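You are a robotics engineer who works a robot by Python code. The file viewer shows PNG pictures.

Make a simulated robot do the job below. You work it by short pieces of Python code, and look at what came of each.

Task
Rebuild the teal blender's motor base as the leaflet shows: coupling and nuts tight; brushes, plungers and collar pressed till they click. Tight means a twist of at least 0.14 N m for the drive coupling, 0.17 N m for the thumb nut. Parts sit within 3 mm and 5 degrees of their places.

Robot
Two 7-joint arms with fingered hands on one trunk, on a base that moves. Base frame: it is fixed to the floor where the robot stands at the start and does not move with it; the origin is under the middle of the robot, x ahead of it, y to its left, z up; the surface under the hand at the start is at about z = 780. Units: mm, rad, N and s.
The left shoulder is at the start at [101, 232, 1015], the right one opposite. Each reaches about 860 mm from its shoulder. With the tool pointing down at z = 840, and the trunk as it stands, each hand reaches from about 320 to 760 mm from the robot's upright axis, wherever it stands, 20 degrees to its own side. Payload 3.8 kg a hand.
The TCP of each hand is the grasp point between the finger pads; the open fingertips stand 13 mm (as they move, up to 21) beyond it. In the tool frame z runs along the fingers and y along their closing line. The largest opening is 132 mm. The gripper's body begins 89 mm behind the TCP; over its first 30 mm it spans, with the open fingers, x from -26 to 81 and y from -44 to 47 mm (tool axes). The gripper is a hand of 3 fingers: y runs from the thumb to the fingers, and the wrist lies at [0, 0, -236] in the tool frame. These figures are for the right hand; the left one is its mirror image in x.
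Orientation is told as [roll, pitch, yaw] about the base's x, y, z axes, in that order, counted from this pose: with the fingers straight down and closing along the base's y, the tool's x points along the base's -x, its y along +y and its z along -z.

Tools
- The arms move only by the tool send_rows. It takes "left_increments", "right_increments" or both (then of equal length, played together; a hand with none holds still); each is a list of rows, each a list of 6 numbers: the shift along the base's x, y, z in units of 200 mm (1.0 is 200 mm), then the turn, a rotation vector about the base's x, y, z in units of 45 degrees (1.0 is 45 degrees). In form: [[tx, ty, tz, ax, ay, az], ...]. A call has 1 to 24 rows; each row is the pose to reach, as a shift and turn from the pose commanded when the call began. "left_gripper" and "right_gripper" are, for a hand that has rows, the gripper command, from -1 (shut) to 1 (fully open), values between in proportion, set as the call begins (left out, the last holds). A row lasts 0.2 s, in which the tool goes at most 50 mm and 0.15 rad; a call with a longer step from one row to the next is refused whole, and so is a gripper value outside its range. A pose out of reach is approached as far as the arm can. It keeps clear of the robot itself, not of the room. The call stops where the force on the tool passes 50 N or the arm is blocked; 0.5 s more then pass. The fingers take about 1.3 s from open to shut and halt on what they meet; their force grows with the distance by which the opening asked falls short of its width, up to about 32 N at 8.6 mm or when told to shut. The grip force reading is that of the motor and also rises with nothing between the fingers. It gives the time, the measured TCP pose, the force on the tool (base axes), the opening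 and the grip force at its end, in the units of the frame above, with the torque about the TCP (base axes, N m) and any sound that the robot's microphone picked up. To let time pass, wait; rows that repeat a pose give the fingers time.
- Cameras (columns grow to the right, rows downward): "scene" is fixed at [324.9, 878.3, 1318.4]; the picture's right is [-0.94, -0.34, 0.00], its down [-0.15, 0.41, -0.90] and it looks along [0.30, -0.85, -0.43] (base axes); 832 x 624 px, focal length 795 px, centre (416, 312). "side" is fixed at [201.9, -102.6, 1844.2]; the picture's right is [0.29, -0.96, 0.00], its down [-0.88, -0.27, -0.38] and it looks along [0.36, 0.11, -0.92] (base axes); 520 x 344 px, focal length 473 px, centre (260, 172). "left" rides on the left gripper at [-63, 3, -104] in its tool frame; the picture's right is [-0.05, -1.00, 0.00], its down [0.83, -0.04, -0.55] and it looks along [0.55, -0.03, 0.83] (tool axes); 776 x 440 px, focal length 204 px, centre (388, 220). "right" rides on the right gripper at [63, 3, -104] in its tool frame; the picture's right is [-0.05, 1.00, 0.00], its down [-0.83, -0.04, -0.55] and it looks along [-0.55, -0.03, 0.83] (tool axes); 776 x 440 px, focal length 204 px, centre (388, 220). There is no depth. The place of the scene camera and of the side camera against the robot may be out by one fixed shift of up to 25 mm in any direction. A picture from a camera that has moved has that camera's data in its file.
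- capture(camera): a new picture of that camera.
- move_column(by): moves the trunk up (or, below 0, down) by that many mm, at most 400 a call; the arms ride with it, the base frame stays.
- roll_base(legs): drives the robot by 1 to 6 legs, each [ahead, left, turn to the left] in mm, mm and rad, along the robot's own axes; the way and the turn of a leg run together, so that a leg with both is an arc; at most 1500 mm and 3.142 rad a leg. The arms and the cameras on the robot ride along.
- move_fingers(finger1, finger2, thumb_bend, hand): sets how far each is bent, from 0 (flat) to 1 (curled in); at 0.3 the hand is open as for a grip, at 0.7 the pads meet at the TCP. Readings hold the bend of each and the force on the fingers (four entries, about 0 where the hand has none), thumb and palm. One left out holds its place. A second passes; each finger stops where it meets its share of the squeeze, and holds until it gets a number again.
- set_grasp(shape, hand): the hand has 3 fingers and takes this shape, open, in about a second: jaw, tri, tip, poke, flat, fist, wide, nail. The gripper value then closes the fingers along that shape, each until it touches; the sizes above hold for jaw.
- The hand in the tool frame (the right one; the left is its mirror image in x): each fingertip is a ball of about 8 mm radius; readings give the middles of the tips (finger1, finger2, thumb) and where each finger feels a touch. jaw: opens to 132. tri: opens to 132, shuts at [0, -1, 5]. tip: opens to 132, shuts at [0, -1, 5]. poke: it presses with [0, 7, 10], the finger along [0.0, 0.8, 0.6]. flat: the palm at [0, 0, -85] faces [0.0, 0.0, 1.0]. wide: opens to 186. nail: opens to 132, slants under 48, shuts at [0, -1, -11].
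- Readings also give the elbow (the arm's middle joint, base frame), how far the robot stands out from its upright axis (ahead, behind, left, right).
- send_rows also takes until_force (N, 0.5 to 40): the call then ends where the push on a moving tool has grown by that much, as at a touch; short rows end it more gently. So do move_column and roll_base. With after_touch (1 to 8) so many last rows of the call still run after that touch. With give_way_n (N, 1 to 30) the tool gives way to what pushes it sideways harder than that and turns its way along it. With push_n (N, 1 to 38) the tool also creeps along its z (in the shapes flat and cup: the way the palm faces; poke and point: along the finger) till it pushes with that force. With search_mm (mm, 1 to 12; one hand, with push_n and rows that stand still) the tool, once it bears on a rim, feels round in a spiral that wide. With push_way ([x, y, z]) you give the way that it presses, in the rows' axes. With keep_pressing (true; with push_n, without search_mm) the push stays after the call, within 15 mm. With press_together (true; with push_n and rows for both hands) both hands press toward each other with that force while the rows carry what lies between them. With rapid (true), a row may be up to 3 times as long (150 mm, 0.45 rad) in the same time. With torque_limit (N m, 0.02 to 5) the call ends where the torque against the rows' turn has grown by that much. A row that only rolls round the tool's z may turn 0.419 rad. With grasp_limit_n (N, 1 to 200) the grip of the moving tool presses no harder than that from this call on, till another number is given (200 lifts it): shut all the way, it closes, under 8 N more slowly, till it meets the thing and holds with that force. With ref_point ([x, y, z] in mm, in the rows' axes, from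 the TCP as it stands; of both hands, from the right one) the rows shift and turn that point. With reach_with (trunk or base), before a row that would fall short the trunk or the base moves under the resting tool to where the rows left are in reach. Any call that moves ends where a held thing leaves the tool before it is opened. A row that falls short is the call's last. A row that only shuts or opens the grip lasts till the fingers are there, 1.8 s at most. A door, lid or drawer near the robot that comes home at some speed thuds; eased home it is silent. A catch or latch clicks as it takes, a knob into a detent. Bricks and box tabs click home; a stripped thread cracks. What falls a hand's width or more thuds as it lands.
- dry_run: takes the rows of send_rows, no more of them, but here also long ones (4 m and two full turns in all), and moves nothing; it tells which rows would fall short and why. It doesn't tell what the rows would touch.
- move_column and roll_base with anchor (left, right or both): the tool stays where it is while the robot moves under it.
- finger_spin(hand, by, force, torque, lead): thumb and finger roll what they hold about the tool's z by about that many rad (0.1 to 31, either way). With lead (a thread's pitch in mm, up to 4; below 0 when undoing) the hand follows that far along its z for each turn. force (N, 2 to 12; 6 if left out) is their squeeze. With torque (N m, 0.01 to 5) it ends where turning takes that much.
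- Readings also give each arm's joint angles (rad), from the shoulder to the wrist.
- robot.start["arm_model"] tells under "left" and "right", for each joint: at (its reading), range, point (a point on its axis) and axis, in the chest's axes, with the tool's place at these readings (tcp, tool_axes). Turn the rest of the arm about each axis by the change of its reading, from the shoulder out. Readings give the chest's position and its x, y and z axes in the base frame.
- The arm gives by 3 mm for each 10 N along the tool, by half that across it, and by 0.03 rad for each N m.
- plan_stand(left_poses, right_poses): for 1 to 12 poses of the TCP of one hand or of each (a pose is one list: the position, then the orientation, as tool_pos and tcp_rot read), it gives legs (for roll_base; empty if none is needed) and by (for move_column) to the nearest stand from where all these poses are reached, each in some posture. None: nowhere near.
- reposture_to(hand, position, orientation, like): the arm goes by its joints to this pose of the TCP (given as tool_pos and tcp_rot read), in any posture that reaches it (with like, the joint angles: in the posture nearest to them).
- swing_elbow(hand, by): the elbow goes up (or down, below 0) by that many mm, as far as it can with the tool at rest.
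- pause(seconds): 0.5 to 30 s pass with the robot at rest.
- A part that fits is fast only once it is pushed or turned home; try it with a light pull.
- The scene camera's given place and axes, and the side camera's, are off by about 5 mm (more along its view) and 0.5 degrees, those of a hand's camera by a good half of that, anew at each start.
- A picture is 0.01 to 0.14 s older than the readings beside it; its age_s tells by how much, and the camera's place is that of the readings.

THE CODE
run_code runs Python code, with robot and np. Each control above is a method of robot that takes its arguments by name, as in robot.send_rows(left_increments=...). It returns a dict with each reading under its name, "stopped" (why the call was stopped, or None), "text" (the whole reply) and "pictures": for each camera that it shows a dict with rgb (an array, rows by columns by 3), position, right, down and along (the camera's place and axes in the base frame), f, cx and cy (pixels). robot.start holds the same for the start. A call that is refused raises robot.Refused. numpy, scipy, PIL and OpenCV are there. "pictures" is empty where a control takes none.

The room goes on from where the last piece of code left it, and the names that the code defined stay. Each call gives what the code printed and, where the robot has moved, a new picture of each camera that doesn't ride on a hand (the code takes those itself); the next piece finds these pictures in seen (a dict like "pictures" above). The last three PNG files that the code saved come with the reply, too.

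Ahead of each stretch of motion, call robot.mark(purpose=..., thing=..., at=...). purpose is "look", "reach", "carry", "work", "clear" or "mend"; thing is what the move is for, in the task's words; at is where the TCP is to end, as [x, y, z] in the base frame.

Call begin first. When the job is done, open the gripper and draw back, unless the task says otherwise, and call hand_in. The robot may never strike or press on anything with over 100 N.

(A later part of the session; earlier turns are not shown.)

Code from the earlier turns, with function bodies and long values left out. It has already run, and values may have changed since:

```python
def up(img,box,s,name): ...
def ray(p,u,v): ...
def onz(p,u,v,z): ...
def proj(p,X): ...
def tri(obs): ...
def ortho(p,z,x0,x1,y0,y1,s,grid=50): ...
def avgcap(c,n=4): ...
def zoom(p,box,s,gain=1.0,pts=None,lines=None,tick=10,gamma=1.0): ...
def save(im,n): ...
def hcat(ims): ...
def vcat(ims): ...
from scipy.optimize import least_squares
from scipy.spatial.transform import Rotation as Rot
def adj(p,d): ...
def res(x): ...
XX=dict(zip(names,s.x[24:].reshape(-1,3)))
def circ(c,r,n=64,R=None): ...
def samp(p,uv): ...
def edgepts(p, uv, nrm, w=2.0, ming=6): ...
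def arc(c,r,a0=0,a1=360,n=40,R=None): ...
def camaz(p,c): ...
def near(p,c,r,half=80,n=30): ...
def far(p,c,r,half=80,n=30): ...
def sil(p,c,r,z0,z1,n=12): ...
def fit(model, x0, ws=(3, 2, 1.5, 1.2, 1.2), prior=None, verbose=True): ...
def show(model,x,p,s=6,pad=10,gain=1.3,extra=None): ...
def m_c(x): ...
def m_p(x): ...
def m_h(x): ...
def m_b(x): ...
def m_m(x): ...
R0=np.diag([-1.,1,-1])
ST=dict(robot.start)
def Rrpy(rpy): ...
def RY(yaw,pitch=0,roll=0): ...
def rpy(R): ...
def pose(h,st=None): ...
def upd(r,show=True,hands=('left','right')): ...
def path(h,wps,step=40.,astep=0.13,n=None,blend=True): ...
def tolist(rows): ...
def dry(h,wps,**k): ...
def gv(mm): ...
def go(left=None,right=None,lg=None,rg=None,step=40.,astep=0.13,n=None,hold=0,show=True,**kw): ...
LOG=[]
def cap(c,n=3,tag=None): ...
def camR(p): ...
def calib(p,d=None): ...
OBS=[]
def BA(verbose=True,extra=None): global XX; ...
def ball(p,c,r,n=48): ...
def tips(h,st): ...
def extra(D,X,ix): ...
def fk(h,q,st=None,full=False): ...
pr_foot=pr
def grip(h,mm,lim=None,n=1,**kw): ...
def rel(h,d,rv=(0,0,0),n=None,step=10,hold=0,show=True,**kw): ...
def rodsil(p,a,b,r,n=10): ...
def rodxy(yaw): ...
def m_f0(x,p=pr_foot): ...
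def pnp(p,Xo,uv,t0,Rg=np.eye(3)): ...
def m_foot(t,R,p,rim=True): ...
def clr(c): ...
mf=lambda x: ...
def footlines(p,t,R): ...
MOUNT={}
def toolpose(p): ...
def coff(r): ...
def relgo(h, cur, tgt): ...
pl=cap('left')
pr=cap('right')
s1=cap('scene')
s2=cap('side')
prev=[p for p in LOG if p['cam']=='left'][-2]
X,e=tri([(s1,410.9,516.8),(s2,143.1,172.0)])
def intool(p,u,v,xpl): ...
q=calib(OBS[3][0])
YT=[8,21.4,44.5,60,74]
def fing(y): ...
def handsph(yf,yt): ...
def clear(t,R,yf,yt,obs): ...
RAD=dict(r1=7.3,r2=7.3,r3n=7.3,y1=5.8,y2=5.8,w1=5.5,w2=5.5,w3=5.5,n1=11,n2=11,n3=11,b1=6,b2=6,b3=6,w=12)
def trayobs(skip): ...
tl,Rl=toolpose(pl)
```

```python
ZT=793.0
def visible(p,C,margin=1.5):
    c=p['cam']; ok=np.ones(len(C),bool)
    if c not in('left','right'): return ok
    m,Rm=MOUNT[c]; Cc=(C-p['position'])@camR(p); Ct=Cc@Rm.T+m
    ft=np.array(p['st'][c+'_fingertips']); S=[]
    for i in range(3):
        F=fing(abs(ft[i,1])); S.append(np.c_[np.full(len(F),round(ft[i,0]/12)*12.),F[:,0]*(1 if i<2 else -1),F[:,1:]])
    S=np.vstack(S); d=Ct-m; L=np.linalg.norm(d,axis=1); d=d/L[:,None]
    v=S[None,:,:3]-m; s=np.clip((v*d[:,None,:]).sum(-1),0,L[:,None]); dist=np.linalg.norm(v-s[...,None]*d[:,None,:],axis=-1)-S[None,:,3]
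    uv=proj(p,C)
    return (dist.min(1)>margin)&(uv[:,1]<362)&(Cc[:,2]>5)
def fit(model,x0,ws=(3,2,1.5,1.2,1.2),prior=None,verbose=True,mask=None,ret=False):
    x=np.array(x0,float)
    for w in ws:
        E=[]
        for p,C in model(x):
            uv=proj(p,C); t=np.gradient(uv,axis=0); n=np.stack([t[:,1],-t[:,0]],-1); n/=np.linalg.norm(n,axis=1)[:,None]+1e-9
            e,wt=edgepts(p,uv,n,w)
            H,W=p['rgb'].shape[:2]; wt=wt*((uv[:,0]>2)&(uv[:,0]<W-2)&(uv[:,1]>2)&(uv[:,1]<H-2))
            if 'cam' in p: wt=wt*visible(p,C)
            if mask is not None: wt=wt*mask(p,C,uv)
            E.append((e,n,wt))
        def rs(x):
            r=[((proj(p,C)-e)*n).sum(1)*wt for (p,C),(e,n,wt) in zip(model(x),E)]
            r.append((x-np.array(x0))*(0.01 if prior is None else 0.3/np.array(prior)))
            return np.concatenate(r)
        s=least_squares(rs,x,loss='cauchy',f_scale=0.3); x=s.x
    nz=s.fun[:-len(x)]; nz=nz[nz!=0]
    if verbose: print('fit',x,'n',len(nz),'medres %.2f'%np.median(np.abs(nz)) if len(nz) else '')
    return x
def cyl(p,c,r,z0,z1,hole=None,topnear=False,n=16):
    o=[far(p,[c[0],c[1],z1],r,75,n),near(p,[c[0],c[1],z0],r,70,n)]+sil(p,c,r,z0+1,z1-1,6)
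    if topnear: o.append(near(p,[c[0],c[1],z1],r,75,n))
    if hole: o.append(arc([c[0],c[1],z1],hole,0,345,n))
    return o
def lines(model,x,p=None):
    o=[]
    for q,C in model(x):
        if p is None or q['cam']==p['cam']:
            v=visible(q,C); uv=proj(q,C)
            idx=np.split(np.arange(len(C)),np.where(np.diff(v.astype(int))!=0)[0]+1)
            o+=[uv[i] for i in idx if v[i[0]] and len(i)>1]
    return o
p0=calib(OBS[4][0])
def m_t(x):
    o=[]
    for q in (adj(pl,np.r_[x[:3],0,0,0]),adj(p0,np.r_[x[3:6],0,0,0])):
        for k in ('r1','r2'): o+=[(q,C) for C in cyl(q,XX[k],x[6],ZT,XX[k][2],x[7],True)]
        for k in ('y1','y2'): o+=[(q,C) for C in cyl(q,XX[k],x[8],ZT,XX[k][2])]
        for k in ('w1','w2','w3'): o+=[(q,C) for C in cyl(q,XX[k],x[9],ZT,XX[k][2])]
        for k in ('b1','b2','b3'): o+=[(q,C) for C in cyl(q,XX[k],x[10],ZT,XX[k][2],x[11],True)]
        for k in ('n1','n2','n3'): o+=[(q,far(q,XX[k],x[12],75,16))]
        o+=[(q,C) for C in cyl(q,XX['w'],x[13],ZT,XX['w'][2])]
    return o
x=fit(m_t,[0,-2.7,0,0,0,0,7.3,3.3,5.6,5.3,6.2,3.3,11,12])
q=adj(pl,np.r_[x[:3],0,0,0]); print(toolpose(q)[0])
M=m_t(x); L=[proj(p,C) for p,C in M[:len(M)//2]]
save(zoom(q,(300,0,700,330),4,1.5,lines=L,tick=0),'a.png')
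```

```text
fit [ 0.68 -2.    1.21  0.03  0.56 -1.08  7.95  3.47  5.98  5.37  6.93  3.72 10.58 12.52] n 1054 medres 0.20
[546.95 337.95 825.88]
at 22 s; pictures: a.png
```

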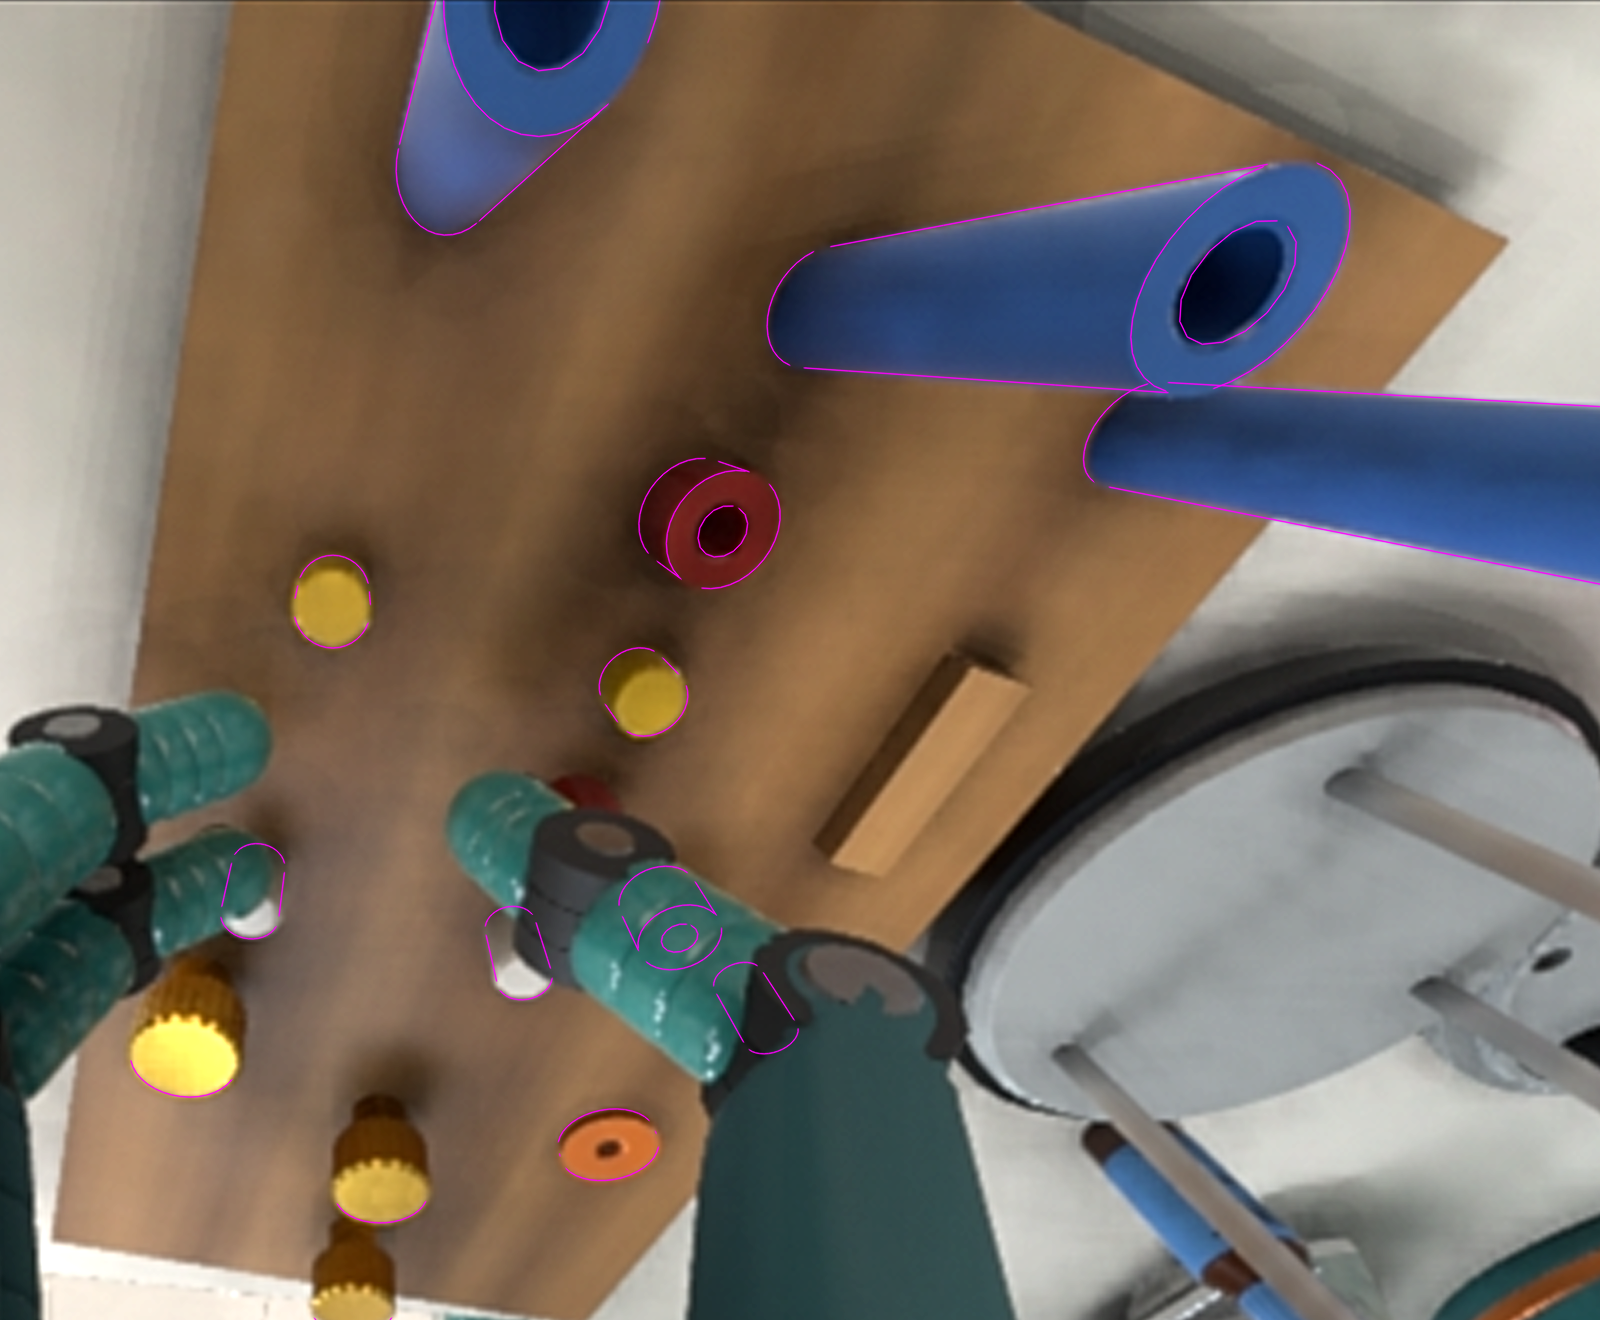

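```python
RAD.update(r1=8,r2=8,r3n=8,y1=6,y2=6,b1=7,b2=7,b3=7,n1=10.8,n2=10.8,n3=10.8,w=12.5)
TRUE={'left':(toolpose(q)[0],toolpose(q)[1]),'right':pose('right')}
def rpose(h,st=None):
    st=st or ST; return np.array(st[h+'_tool_pos'],float),Rrpy(st[h+'_tcp_rot'])
def pose(h,st=None): return TRUE[h] if st is None else rpose(h,st)
def send(a,show=True,**kw):
    r=robot.send_rows(**a,**kw); hs=[h for h in('left','right') if h+'_increments' in a]; upd(r,show,hs)
    for h in hs:
        if r['stopped'] or kw.get('push_n') or kw.get('give_way_n'):
            TRUE[h]=(rpose(h)[0],rpose(h)[1] if kw.get('give_way_n') or np.abs(np.array(a[h+'_increments'])[:,3:]).max()>0 else TRUE[h][1])
        else:
            d=np.array(a[h+'_increments'][-1]); t,R=TRUE[h]
            t=t+d[:3]*200; R=Rot.from_rotvec(d[3:]*np.pi/4).as_matrix()@R
            # small pull toward the reading after long moves
            k=min(0.4,np.linalg.norm(d[:3]*200)/600+np.linalg.norm(d[3:])*0.15); tr,Rr=rpose(h)
            R=Rot.from_rotvec(k*Rot.from_matrix(Rr@R.T).as_rotvec()).as_matrix()@R
            TRUE[h]=(t+k*(tr-t),R)
        if show: print('   est',h,TRUE[h][0],np.degrees(rpy(TRUE[h][1])))
    return r
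def go(left=None,right=None,lg=None,rg=None,step=40.,astep=0.13,n=None,hold=0,show=True,**kw):
    W={h:w for h,w in (('left',left),('right',right)) if w is not None}
    if n is None: n=max(len(path(h,w,step,astep)) for h,w in W.items())
    a={}
    for h,w in W.items():
        rows=path(h,w,step,astep,n=n); a[h+'_increments']=tolist(rows+[rows[-1]]*hold)
    if lg is not None: a['left_gripper']=gv(lg)
    if rg is not None: a['right_gripper']=gv(rg)
    return send(a,show,**kw)
def rel(h,d,rv=(0,0,0),n=None,step=10,hold=0,show=True,**kw):
    d=np.array(d,float); rv=np.radians(np.array(rv,float))
    if n is None: n=max(1,int(np.ceil(max(np.linalg.norm(d)/step,np.linalg.norm(rv)/0.1))))
    rows=[list(d*(i+1)/n/200)+list(rv*(i+1)/n/(np.pi/4)) for i in range(n)]
    return send({h+'_increments':tolist(rows+[rows[-1]]*hold)},show,**kw)
def hcap(h,n=3):
    # hand picture, posed by the tracked tool pose
    p=cap(h,n); return setpose(p,*TRUE[h])
def setpose(p,t,R):
    m,Rm=MOUNT[p['cam']]; q=dict(p); q['position']=t+R@m; C=R@Rm; q['right'],q['down'],q['along']=C[:,0],C[:,1],C[:,2]; return q
def traycurves(q,keys):
    o=[]
    for k in keys:
        if k[0]=='r': o+=cyl(q,XX[k],7.95,ZT,XX[k][2],3.5,True)
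        elif k[0]=='y': o+=cyl(q,XX[k],6,ZT,XX[k][2])
        elif k=='w': o+=cyl(q,XX[k],12.5,ZT,XX[k][2])
        elif k[0]=='w': o+=cyl(q,XX[k],5.4,ZT,XX[k][2])
        elif k[0]=='b': o+=cyl(q,XX[k],6.95,ZT,XX[k][2],3.7,True)
        elif k[0]=='n': o+=[far(q,XX[k],10.6,75,16)]
    return o
def locate(p,curves,ws=(3,2,1.5,1.2),apply=True,pr=(2,2,2,.003,.003,.003)):
    mod=lambda x:(lambda q:[(q,C) for C in curves(q)])(adj(p,x))
    x=fit(mod,np.zeros(6),ws=ws,prior=pr,verbose=False); q=adj(p,x)
    print('   locate shift',x[:3],np.degrees(x[3:]),'-> tool',toolpose(q)[0],np.degrees(rpy(toolpose(q)[1])))
    if apply: TRUE[p['cam']]=toolpose(q)
    return q
def draw(q,curves,box,s,name,gain=1.5,extra=None):
    L=lines(lambda x:[(q,C) for C in curves],None)+(extra or []); im=zoom(q,box,s,gain,lines=L,tick=20)
    if name: save(im,name)
    return im
robot.mark(purpose='reach',thing='red spacer',at=[541,292,808])
Rg=RY(8); tg=np.array([*XX['r3n'][:2],807.8])-Rg@np.array([0,2.7,0])
r=go(left=[([544,315,832],Rg),(tg+[0,0,17],Rg)],step=20)
pl=locate(hcap('left'),lambda q:traycurves(q,[k for k in RAD if k!='r3n']))
x=fit(lambda x:[(pl,C) for C in cyl(pl,x,7.95,ZT,806.5,3.5,True)],XX['r3n'][:2]); XX['r3n'][:2]=x
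draw(pl,traycurves(pl,RAD),(260,40,560,300),5,'a.png')
```

```text
t 23.0 stopped: None
   left joints allow a turn about the tool's z of [2.269, -3.665]
   left [539.0, 292.2, 825.1] [0.06 0.11 8.19] F [-0.4, -0.2, -0.1] M [-0.02, 0.02, 0.02] gap 27.8 gf 0.1 ff [0.0, 0.0, 0.0, 0.1, 0.0, 0.0]
   est left [540.73 291.67 824.82] [0.   0.01 8.02]
   locate shift [-0.85  0.86  0.42] [0.16 0.08 0.16] -> tool [539.77 292.66 825.3 ] [0.17 0.07 8.17]
fit [540.33 294.31] n 72 medres 0.07
at 23 s; pictures: scene, side, a.png
```

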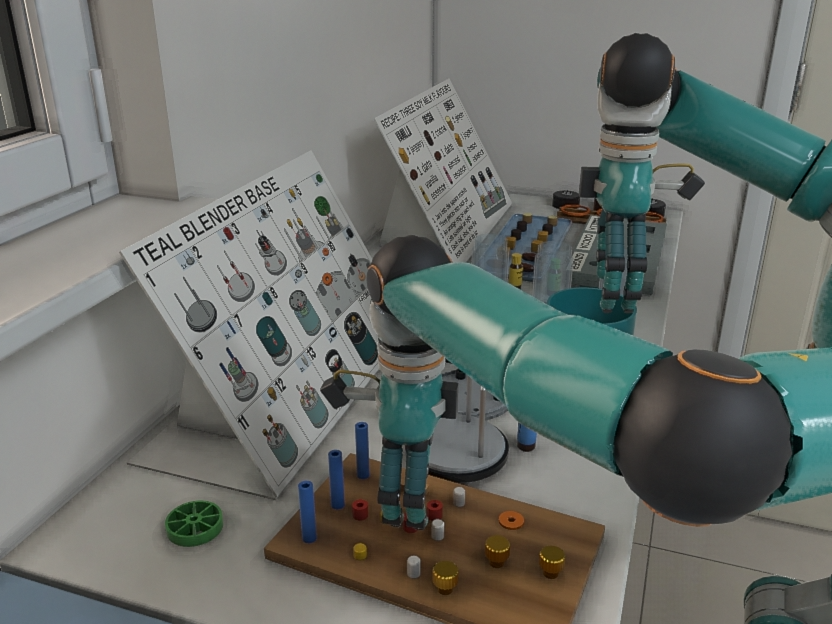

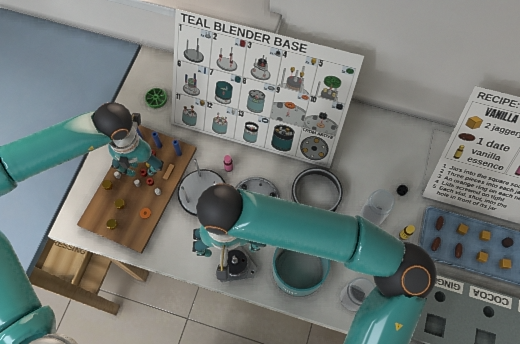

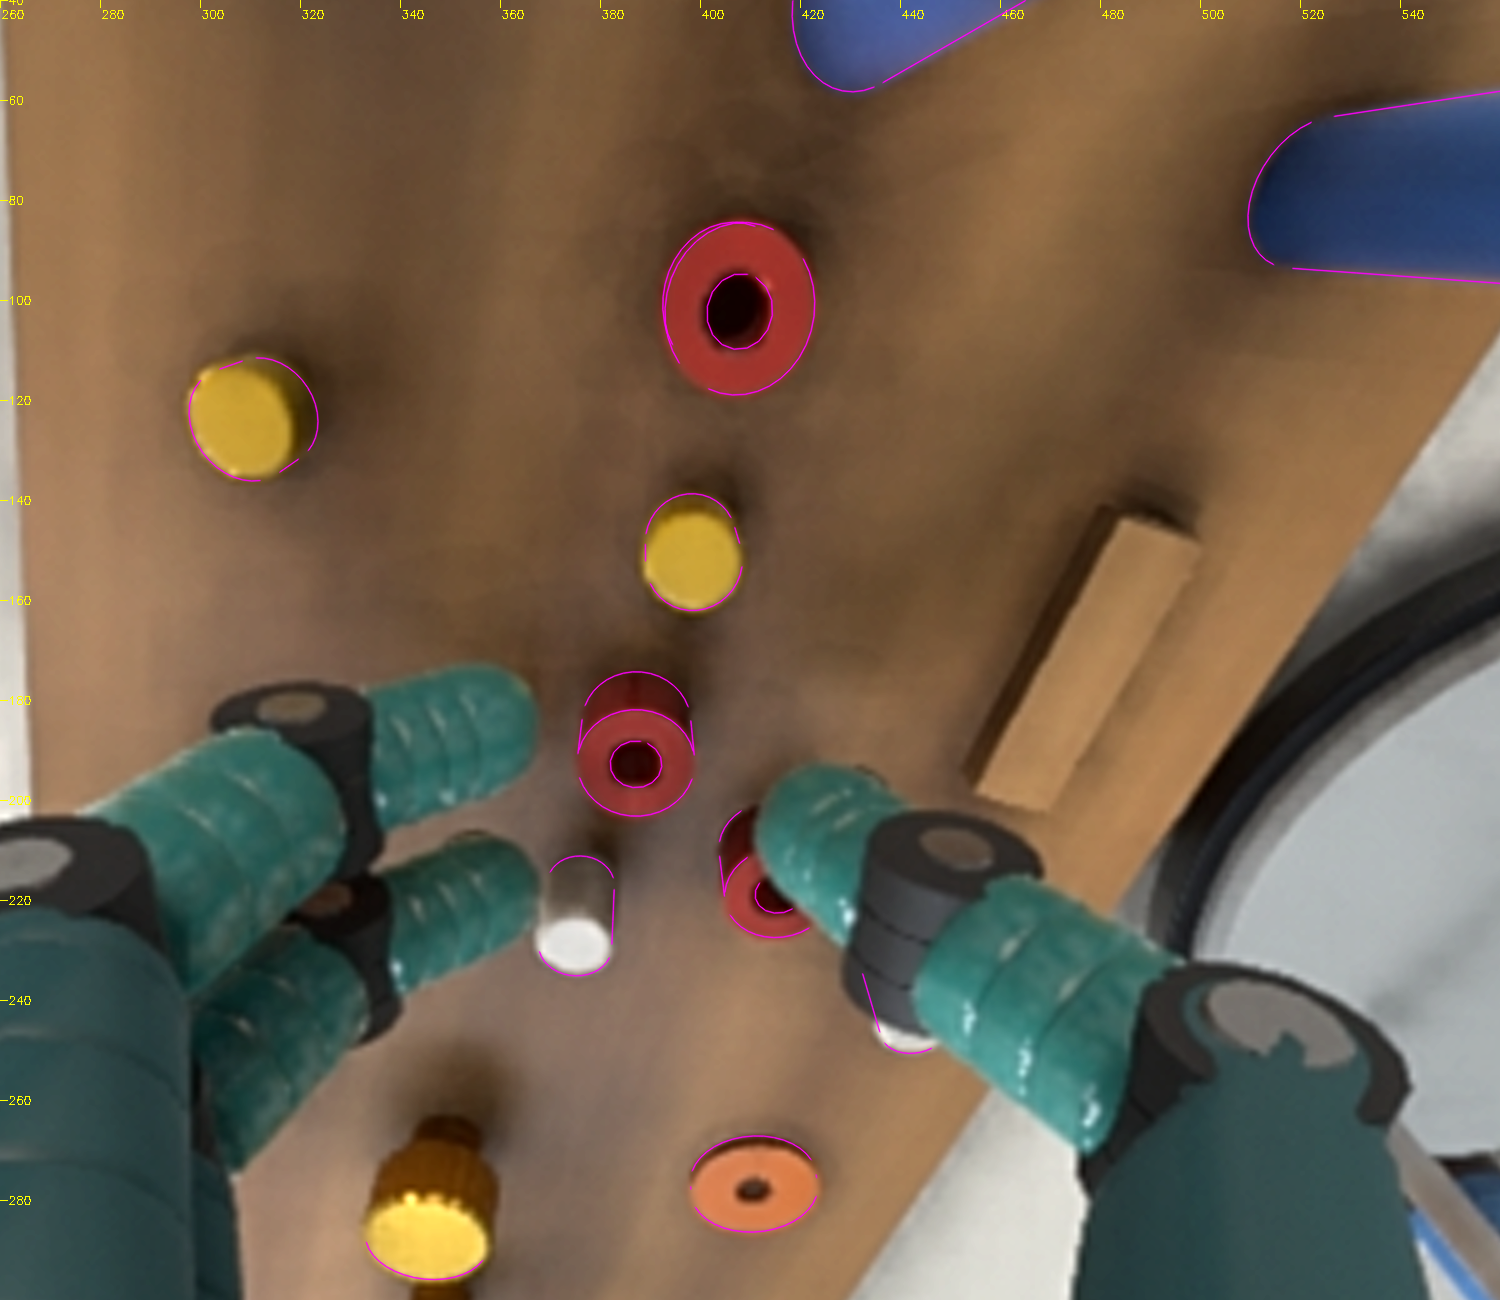

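```python
tg=np.array([*XX['r3n'][:2],807.6])-Rg@np.array([0,2.7,0])
r=go(left=[(tg,Rg)],step=9)
pl=locate(hcap('left'),lambda q:traycurves(q,[k for k in RAD if k!='r3n']))
x=fit(lambda x:[(pl,C) for C in cyl(pl,x,7.95,ZT,806.5,3.5,True)],XX['r3n'][:2])
a=draw(pl,traycurves(pl,RAD),(320,140,460,260),6,None)
if np.linalg.norm(x-XX['r3n'][:2])<1:
    r=grip('left',0,lim=12)
    pl=locate(hcap('left'),lambda q:traycurves(q,[k for k in RAD if k!='r3n']))
    save(hcat([a,draw(pl,traycurves(pl,RAD),(320,140,460,260),6,None)]),'a.png')
```

```text
t 23.7 stopped: None
   left_touch [None, None, [-1.4, -25.2, 14.0]]
   left joints allow a turn about the tool's z of [2.269, -3.665]
   left [541.5, 289.7, 808.1] [-0.06  0.11  8.19] F [0.4, -0.5, 1.7] M [-0.08, 0.01, 0.03] gap 27.8 gf 0.0 ff [0.0, 0.1, 0.0, 0.1, 3.0, 0.1]
   est left [540.73 291.57 807.62] [-0.    0.    8.01]
   locate shift [ 0.8  -0.9  -0.05] [0.19 0.07 0.2 ] -> tool [541.44 290.81 807.61] [0.19 0.05 8.2 ]
fit [540.32 294.27] n 69 medres 0.13
t 25.7 stopped: None
   left_mean force [-0.02, -0.28, 2.37]
   left_touch [[-6.8, 3.0, 5.1], [7.5, 2.4, 4.7], [0.0, -7.9, 4.2]]
   right_mean force [-0.15, 0.02, 0.11]
   left joints allow a turn about the tool's z of [2.269, -3.665]
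   left [541.2, 290.0, 807.6] [0.06 0.11 8.19] F [-0.4, 0.4, 1.0] M [0.03, 0.0, 0.04] gap 7.4 gf 12.1 ff [4.9, 4.9, 0.0, 0.1, 9.5, 0.1]
   tips [[-12.4, 5.3, 4.8], [12.2, 6.0, 4.2], [0.4, -14.9, 3.2]] [0.71, 0.71, 0.65]
   locate shift [-0.37  0.18 -0.46] [ 0.01 -0.02  0.02] -> tool [541.11 290.99 807.13] [0.2  0.03 8.23]
at 26 s; pictures: scene, side, a.png
```

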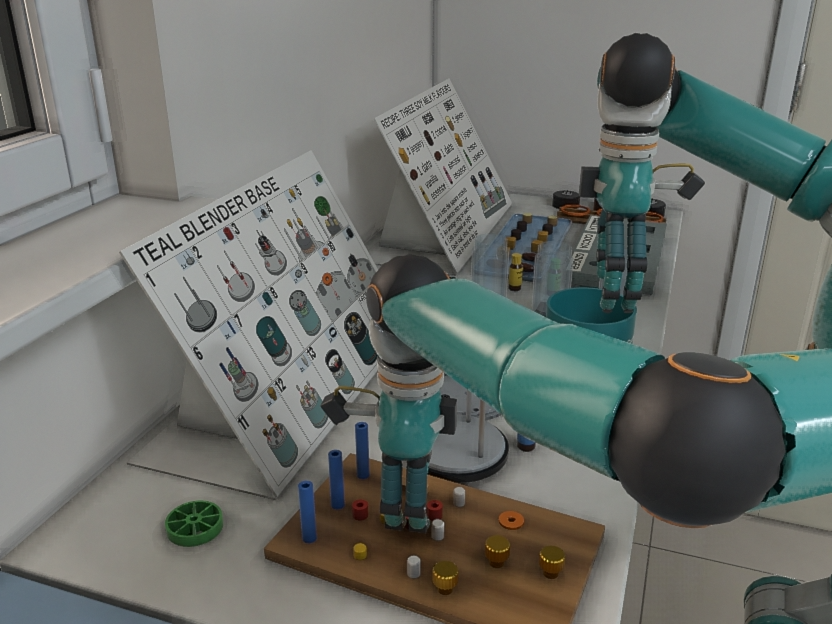

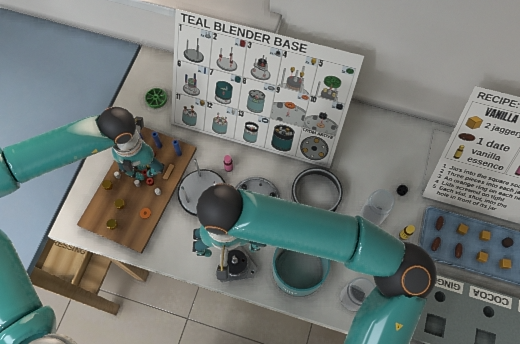

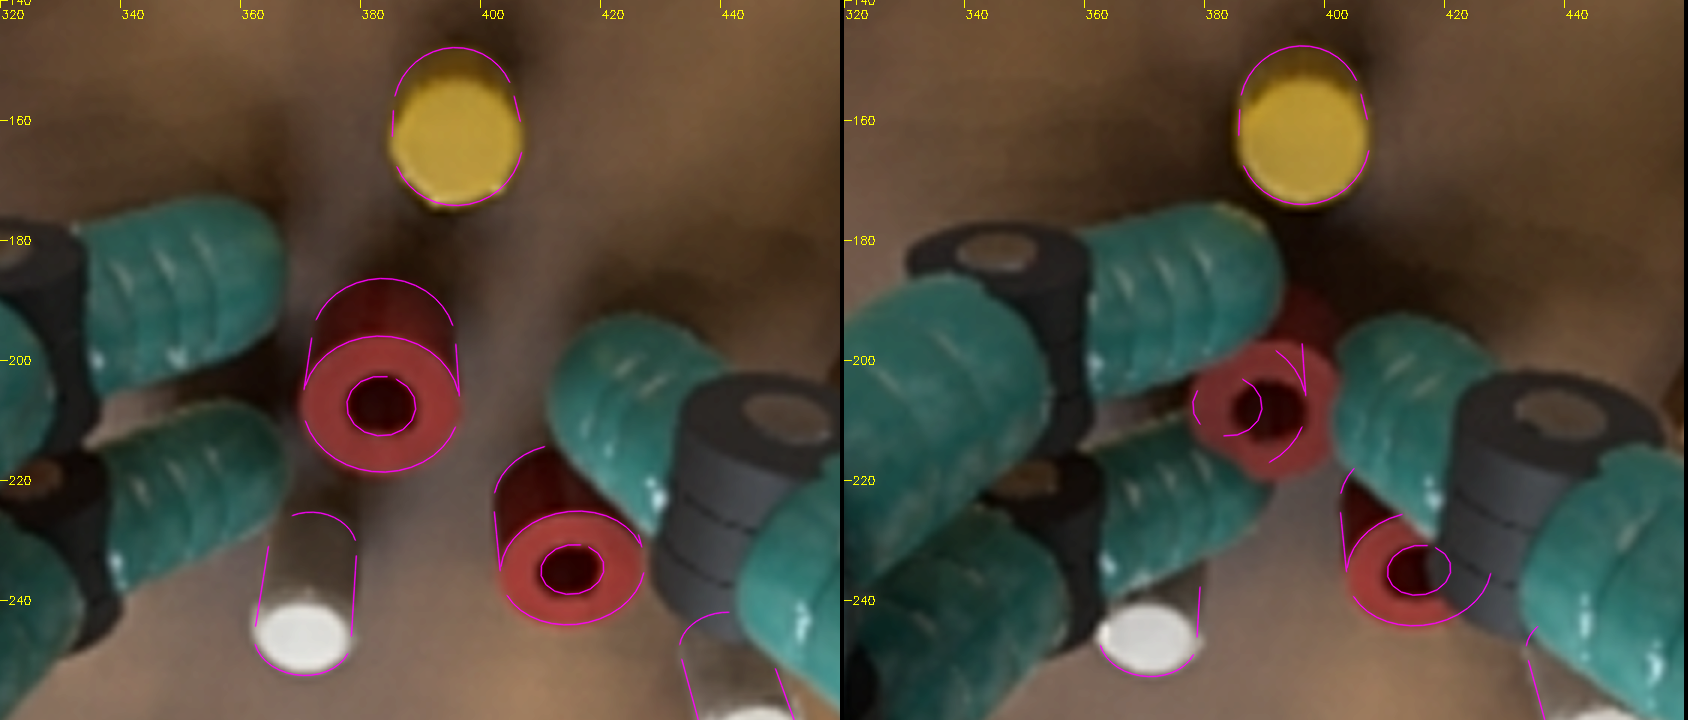

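```python
FOOT=np.array([540.3,142.3,800.3,26.5])
def rods(F=None): F=FOOT if F is None else F; return rodxy(F[3])+F[:2]
def footcurves(q,F=None,z0=8,z1=84,rim=True,feet=(0,1,2)):
    F=FOOT if F is None else F; c=F[:2]; z=F[2]; o=[]
    if rim: o+=[arc([*c,z-5.9],59.7,camaz(q,c)+100,camaz(q,c)+260,40),near(q,[*c,z-14.7],59.7,70,30),near(q,[*c,z-5.9],55.3,85,40)]
    for i,k in enumerate(rods(F)):
        a=z0[i] if np.ndim(z0) else z0
        o+=rodsil(q,[*k,z+a],[*k,z+z1],2.93,14)
        if i in feet: o.append(near(q,[*k,z],2.93,50,6))
    return o
def toolcam(p):
    # the picture with its camera posed in the tool frame turned upright (x,y,z)->(-x,y,-z)
    return setpose(p,np.zeros(3),R0)
robot.mark(purpose='carry',thing='red spacer',at=[506,166,822])
k=rods()[1]; t=TRUE['left'][0]
r=go(left=[(t+[0,0,50],Rg),([525,250,922],Rg),([k[0],k[1]+1,922],Rg)],step=35)
pl=hcap('left')
x=fit(lambda x:[(pl,C) for C in footcurves(pl,x)],FOOT,ws=(4,3,2,1.5,1.2))
draw(pl,footcurves(pl,x),(240,0,560,300),5,'a.png')
```

```text
t 27.7 stopped: None
   left_touch [[-7.9, 3.1, 4.0], [7.0, 2.0, 4.5], [0.4, -8.6, 3.3]]
   left joints allow a turn about the tool's z of [2.618, -3.491]
   left [507.7, 164.0, 922.2] [-0.29 -0.11  7.79] F [-0.4, -0.2, 0.1] M [0.0, 0.01, -0.01] gap 7.3 gf 12.3 ff [5.4, 5.0, 0.1, 0.0, 9.2, 0.1]
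   est left [506.63 165.33 922.06] [-0.08 -0.03  7.94]
fit [538.49 141.98 795.5   24.6 ] n 169 medres 0.24
at 28 s; pictures: scene, side, a.png
```

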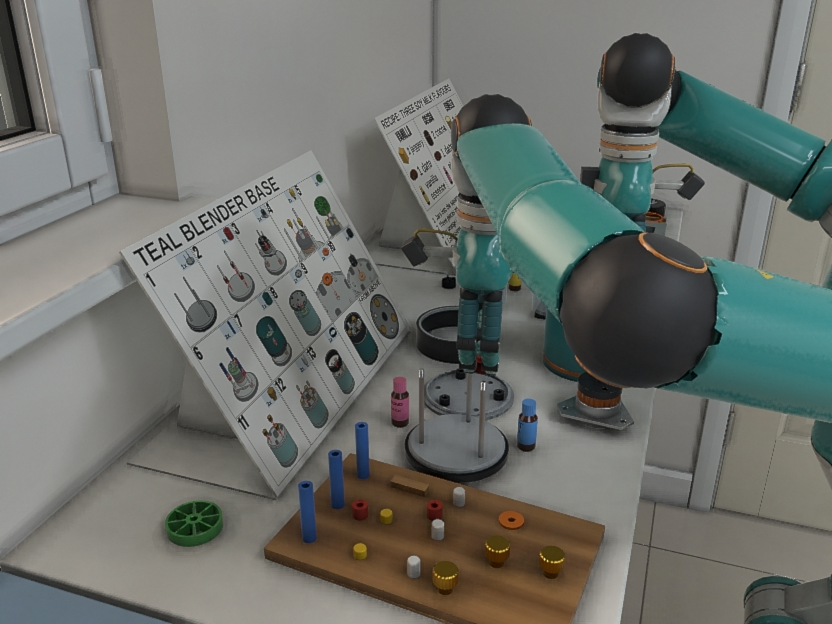

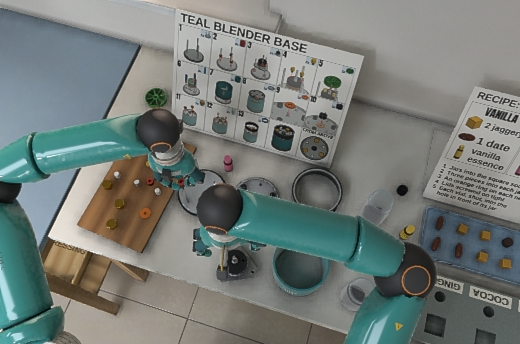

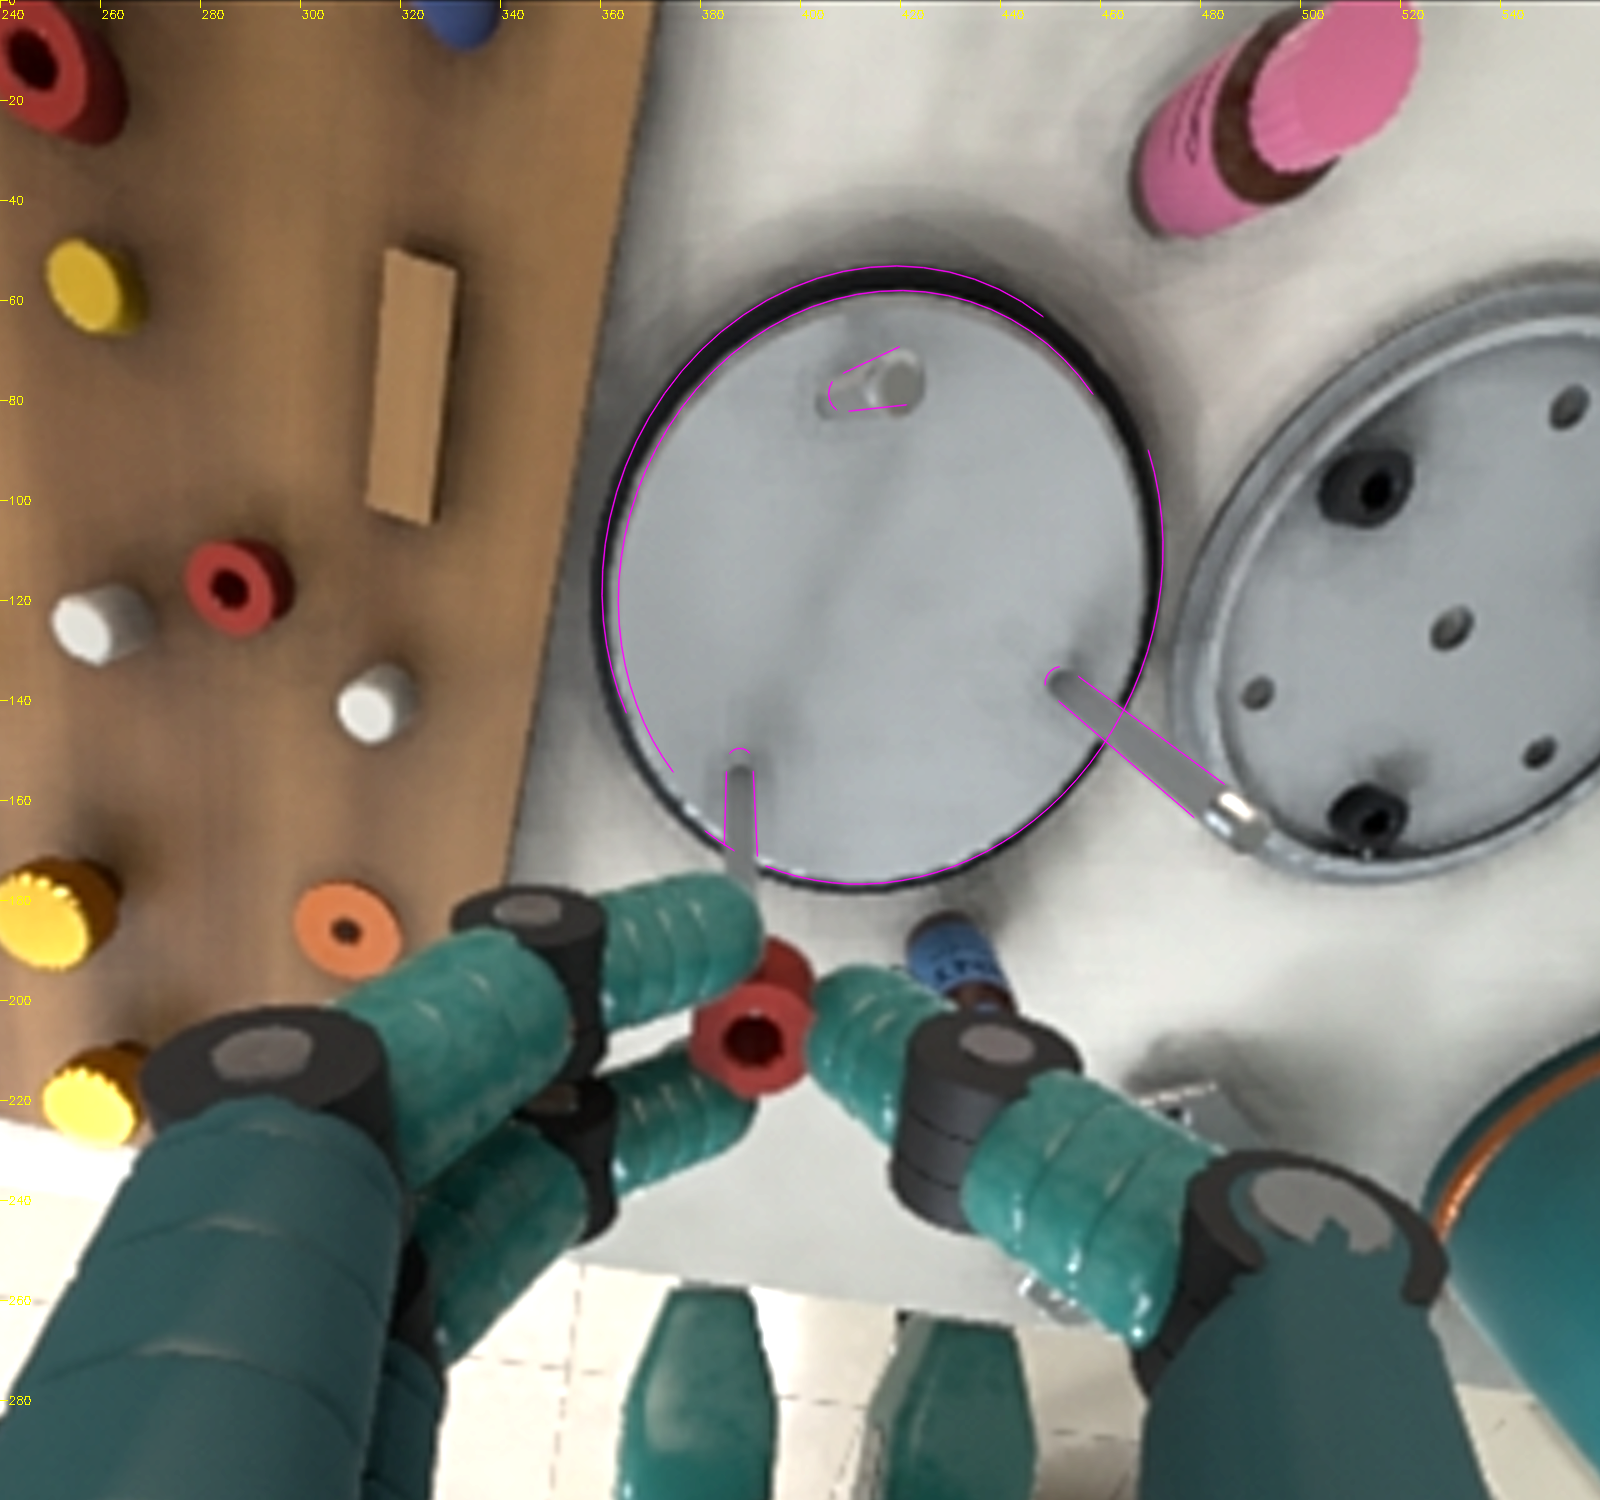

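```python
class PC(np.ndarray): pass
def pol(C,s):
    C=np.asarray(C).view(PC); C.pol=s; return C
def edgepts(p,uv,nrm,w=2.0,ming=6,pl=0):
    ts=np.arange(-w-1,w+1.001,0.25)
    pr=samp(p,uv[:,None,:]+ts[None,:,None]*nrm[:,None,:]); dd=pr[:,4:]-pr[:,:-4]
    g=np.linalg.norm(dd,axis=-1); tt=ts[2:-2]
    if pl: g=g*(dd.sum(-1)*-pl>0)
    out=[];wt=[]
    for i in range(len(uv)):
        gi=g[i]*np.exp(-0.5*(tt/(1.5*w))**2); j=gi.argmax()
        lo,hi=max(j-4,0),min(j+5,len(tt)); ww=np.clip(g[i][lo:hi]-0.5*g[i][j],0,None)
        t=(ww*tt[lo:hi]).sum()/max(ww.sum(),1e-9)
        out.append(uv[i]+t*nrm[i]); wt.append(0 if (g[i][j]<ming or j==0 or j==len(tt)-1) else min(1,g[i][j]/30))
    return np.array(out),np.array(wt)
def fit(model,x0,ws=(3,2,1.5,1.2,1.2),prior=None,verbose=True,mask=None):
    x=np.array(x0,float); A=np.asarray
    for w in ws:
        E=[]
        for p,C in model(x):
            s=getattr(C,'pol',0); ok=getattr(C,'ok',1); C=A(C)
            uv=proj(p,C); t=np.gradient(uv,axis=0); n=np.stack([t[:,1],-t[:,0]],-1); n/=np.linalg.norm(n,axis=1)[:,None]+1e-9
            e,wt=edgepts(p,uv,n,w,pl=s)
            H,W=p['rgb'].shape[:2]; wt=wt*ok*((uv[:,0]>2)&(uv[:,0]<W-2)&(uv[:,1]>2)&(uv[:,1]<H-2))
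            if 'cam' in p: wt=wt*visible(p,C)
            if mask is not None: wt=wt*mask(p,C,uv)
            E.append((e,n,wt))
        def rs(x):
            r=[((proj(p,A(C))-e)*n).sum(1)*wt for (p,C),(e,n,wt) in zip(model(x),E)]
            r.append((x-np.array(x0))*(0.01 if prior is None else 0.3/np.array(prior)))
            return np.concatenate(r)
        s=least_squares(rs,x,loss='cauchy',f_scale=0.3); x=s.x
    nz=s.fun[:-len(x)]; nz=nz[nz!=0]
    if verbose: print('fit',x,'n',len(nz),'medres %.2f'%np.median(np.abs(nz)) if len(nz) else '')
    return x
def ring(q,c,r,z,facing=None,s=0,n=72,m=0.08):
    # circle; facing True/False keeps the part whose outer wall faces / does not face the camera; s=+1 brighter outside
    C=arc([c[0],c[1],z],r,0,360-360/n,n); nr=(C[:,:2]-np.asarray(c)[:2])/r; d=q['position'][:2]-C[:,:2]
    f=(nr*d).sum(1)/np.maximum(np.linalg.norm(d,axis=1),1e-6); C=pol(C,s)
    C.ok=np.ones(n,bool) if facing is None else (f>m if facing else f<-m); return C
def lines(model,x,p=None):
    o=[]
    for q,C in model(x):
        if p is None or q['cam']==p['cam']:
            ok=getattr(C,'ok',True); C=np.asarray(C); v=visible(q,C)&ok; uv=proj(q,C)
            idx=np.split(np.arange(len(C)),np.where(np.diff(v.astype(int))!=0)[0]+1)
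            o+=[uv[i] for i in idx if v[i[0]] and len(i)>1]
    return o
def footcurves(q,F=None,z0=8,z1=84,rim=True,feet=(0,1,2)):
    F=FOOT if F is None else F; c=F[:2]; z=F[2]; o=[]
    if rim: o+=[ring(q,c,59.7,z-5.9,False,1),ring(q,c,59.7,z-14.7,True,1),ring(q,c,55.3,z-5.9,True,-1)]
    for i,k in enumerate(rods(F)):
        a=z0[i] if np.ndim(z0) else z0
        o+=rodsil(q,[*k,z+a],[*k,z+z1],2.93,14)
        if i in feet: o.append(near(q,[*k,z],2.93,50,6))
    return o
def platecurves(q,c=None,z=785.1,yaw=-0.2):
    c=XX['pc'][:2] if c is None else c
    return [ring(q,k,3.5,z,None,1,12) for k in list(rodxy(yaw)+c)+[c]]
del RAD['r3n']
pl=locate(hcap('left'),lambda q:traycurves(q,RAD)+platecurves(q))
s1=cap('scene',4); pr=hcap('right')
xs=fit(lambda x:[(s1,C) for C in footcurves(s1,x)],FOOT,prior=[5,5,0.5,5])
xl=fit(lambda x:[(pl,C) for C in footcurves(pl,x)],FOOT)
x=fit(lambda x:[(q,C) for q in (pl,s1) for C in footcurves(q,x)],FOOT)
FOOT=x
draw(pl,footcurves(pl,x)+traycurves(pl,RAD)+platecurves(pl),(240,0,560,300),5,'a.png')
draw(s1,footcurves(s1,x),(390,330,530,490),8,'b.png')
```

```text
locate shift [ 1.28 -0.78 -0.01] [ 0.09  0.01 -0.11] -> tool [507.88 164.83 922.04] [ 0.   -0.04  7.83]
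fit [537.88 143.87 800.18  26.91] n 180 medres 0.16
fit [538.29 142.43 799.55  26.92] n 153 medres 0.11
fit [538.29 142.42 799.15  26.94] n 332 medres 0.13
at 28 s; pictures: a.png, b.png
```

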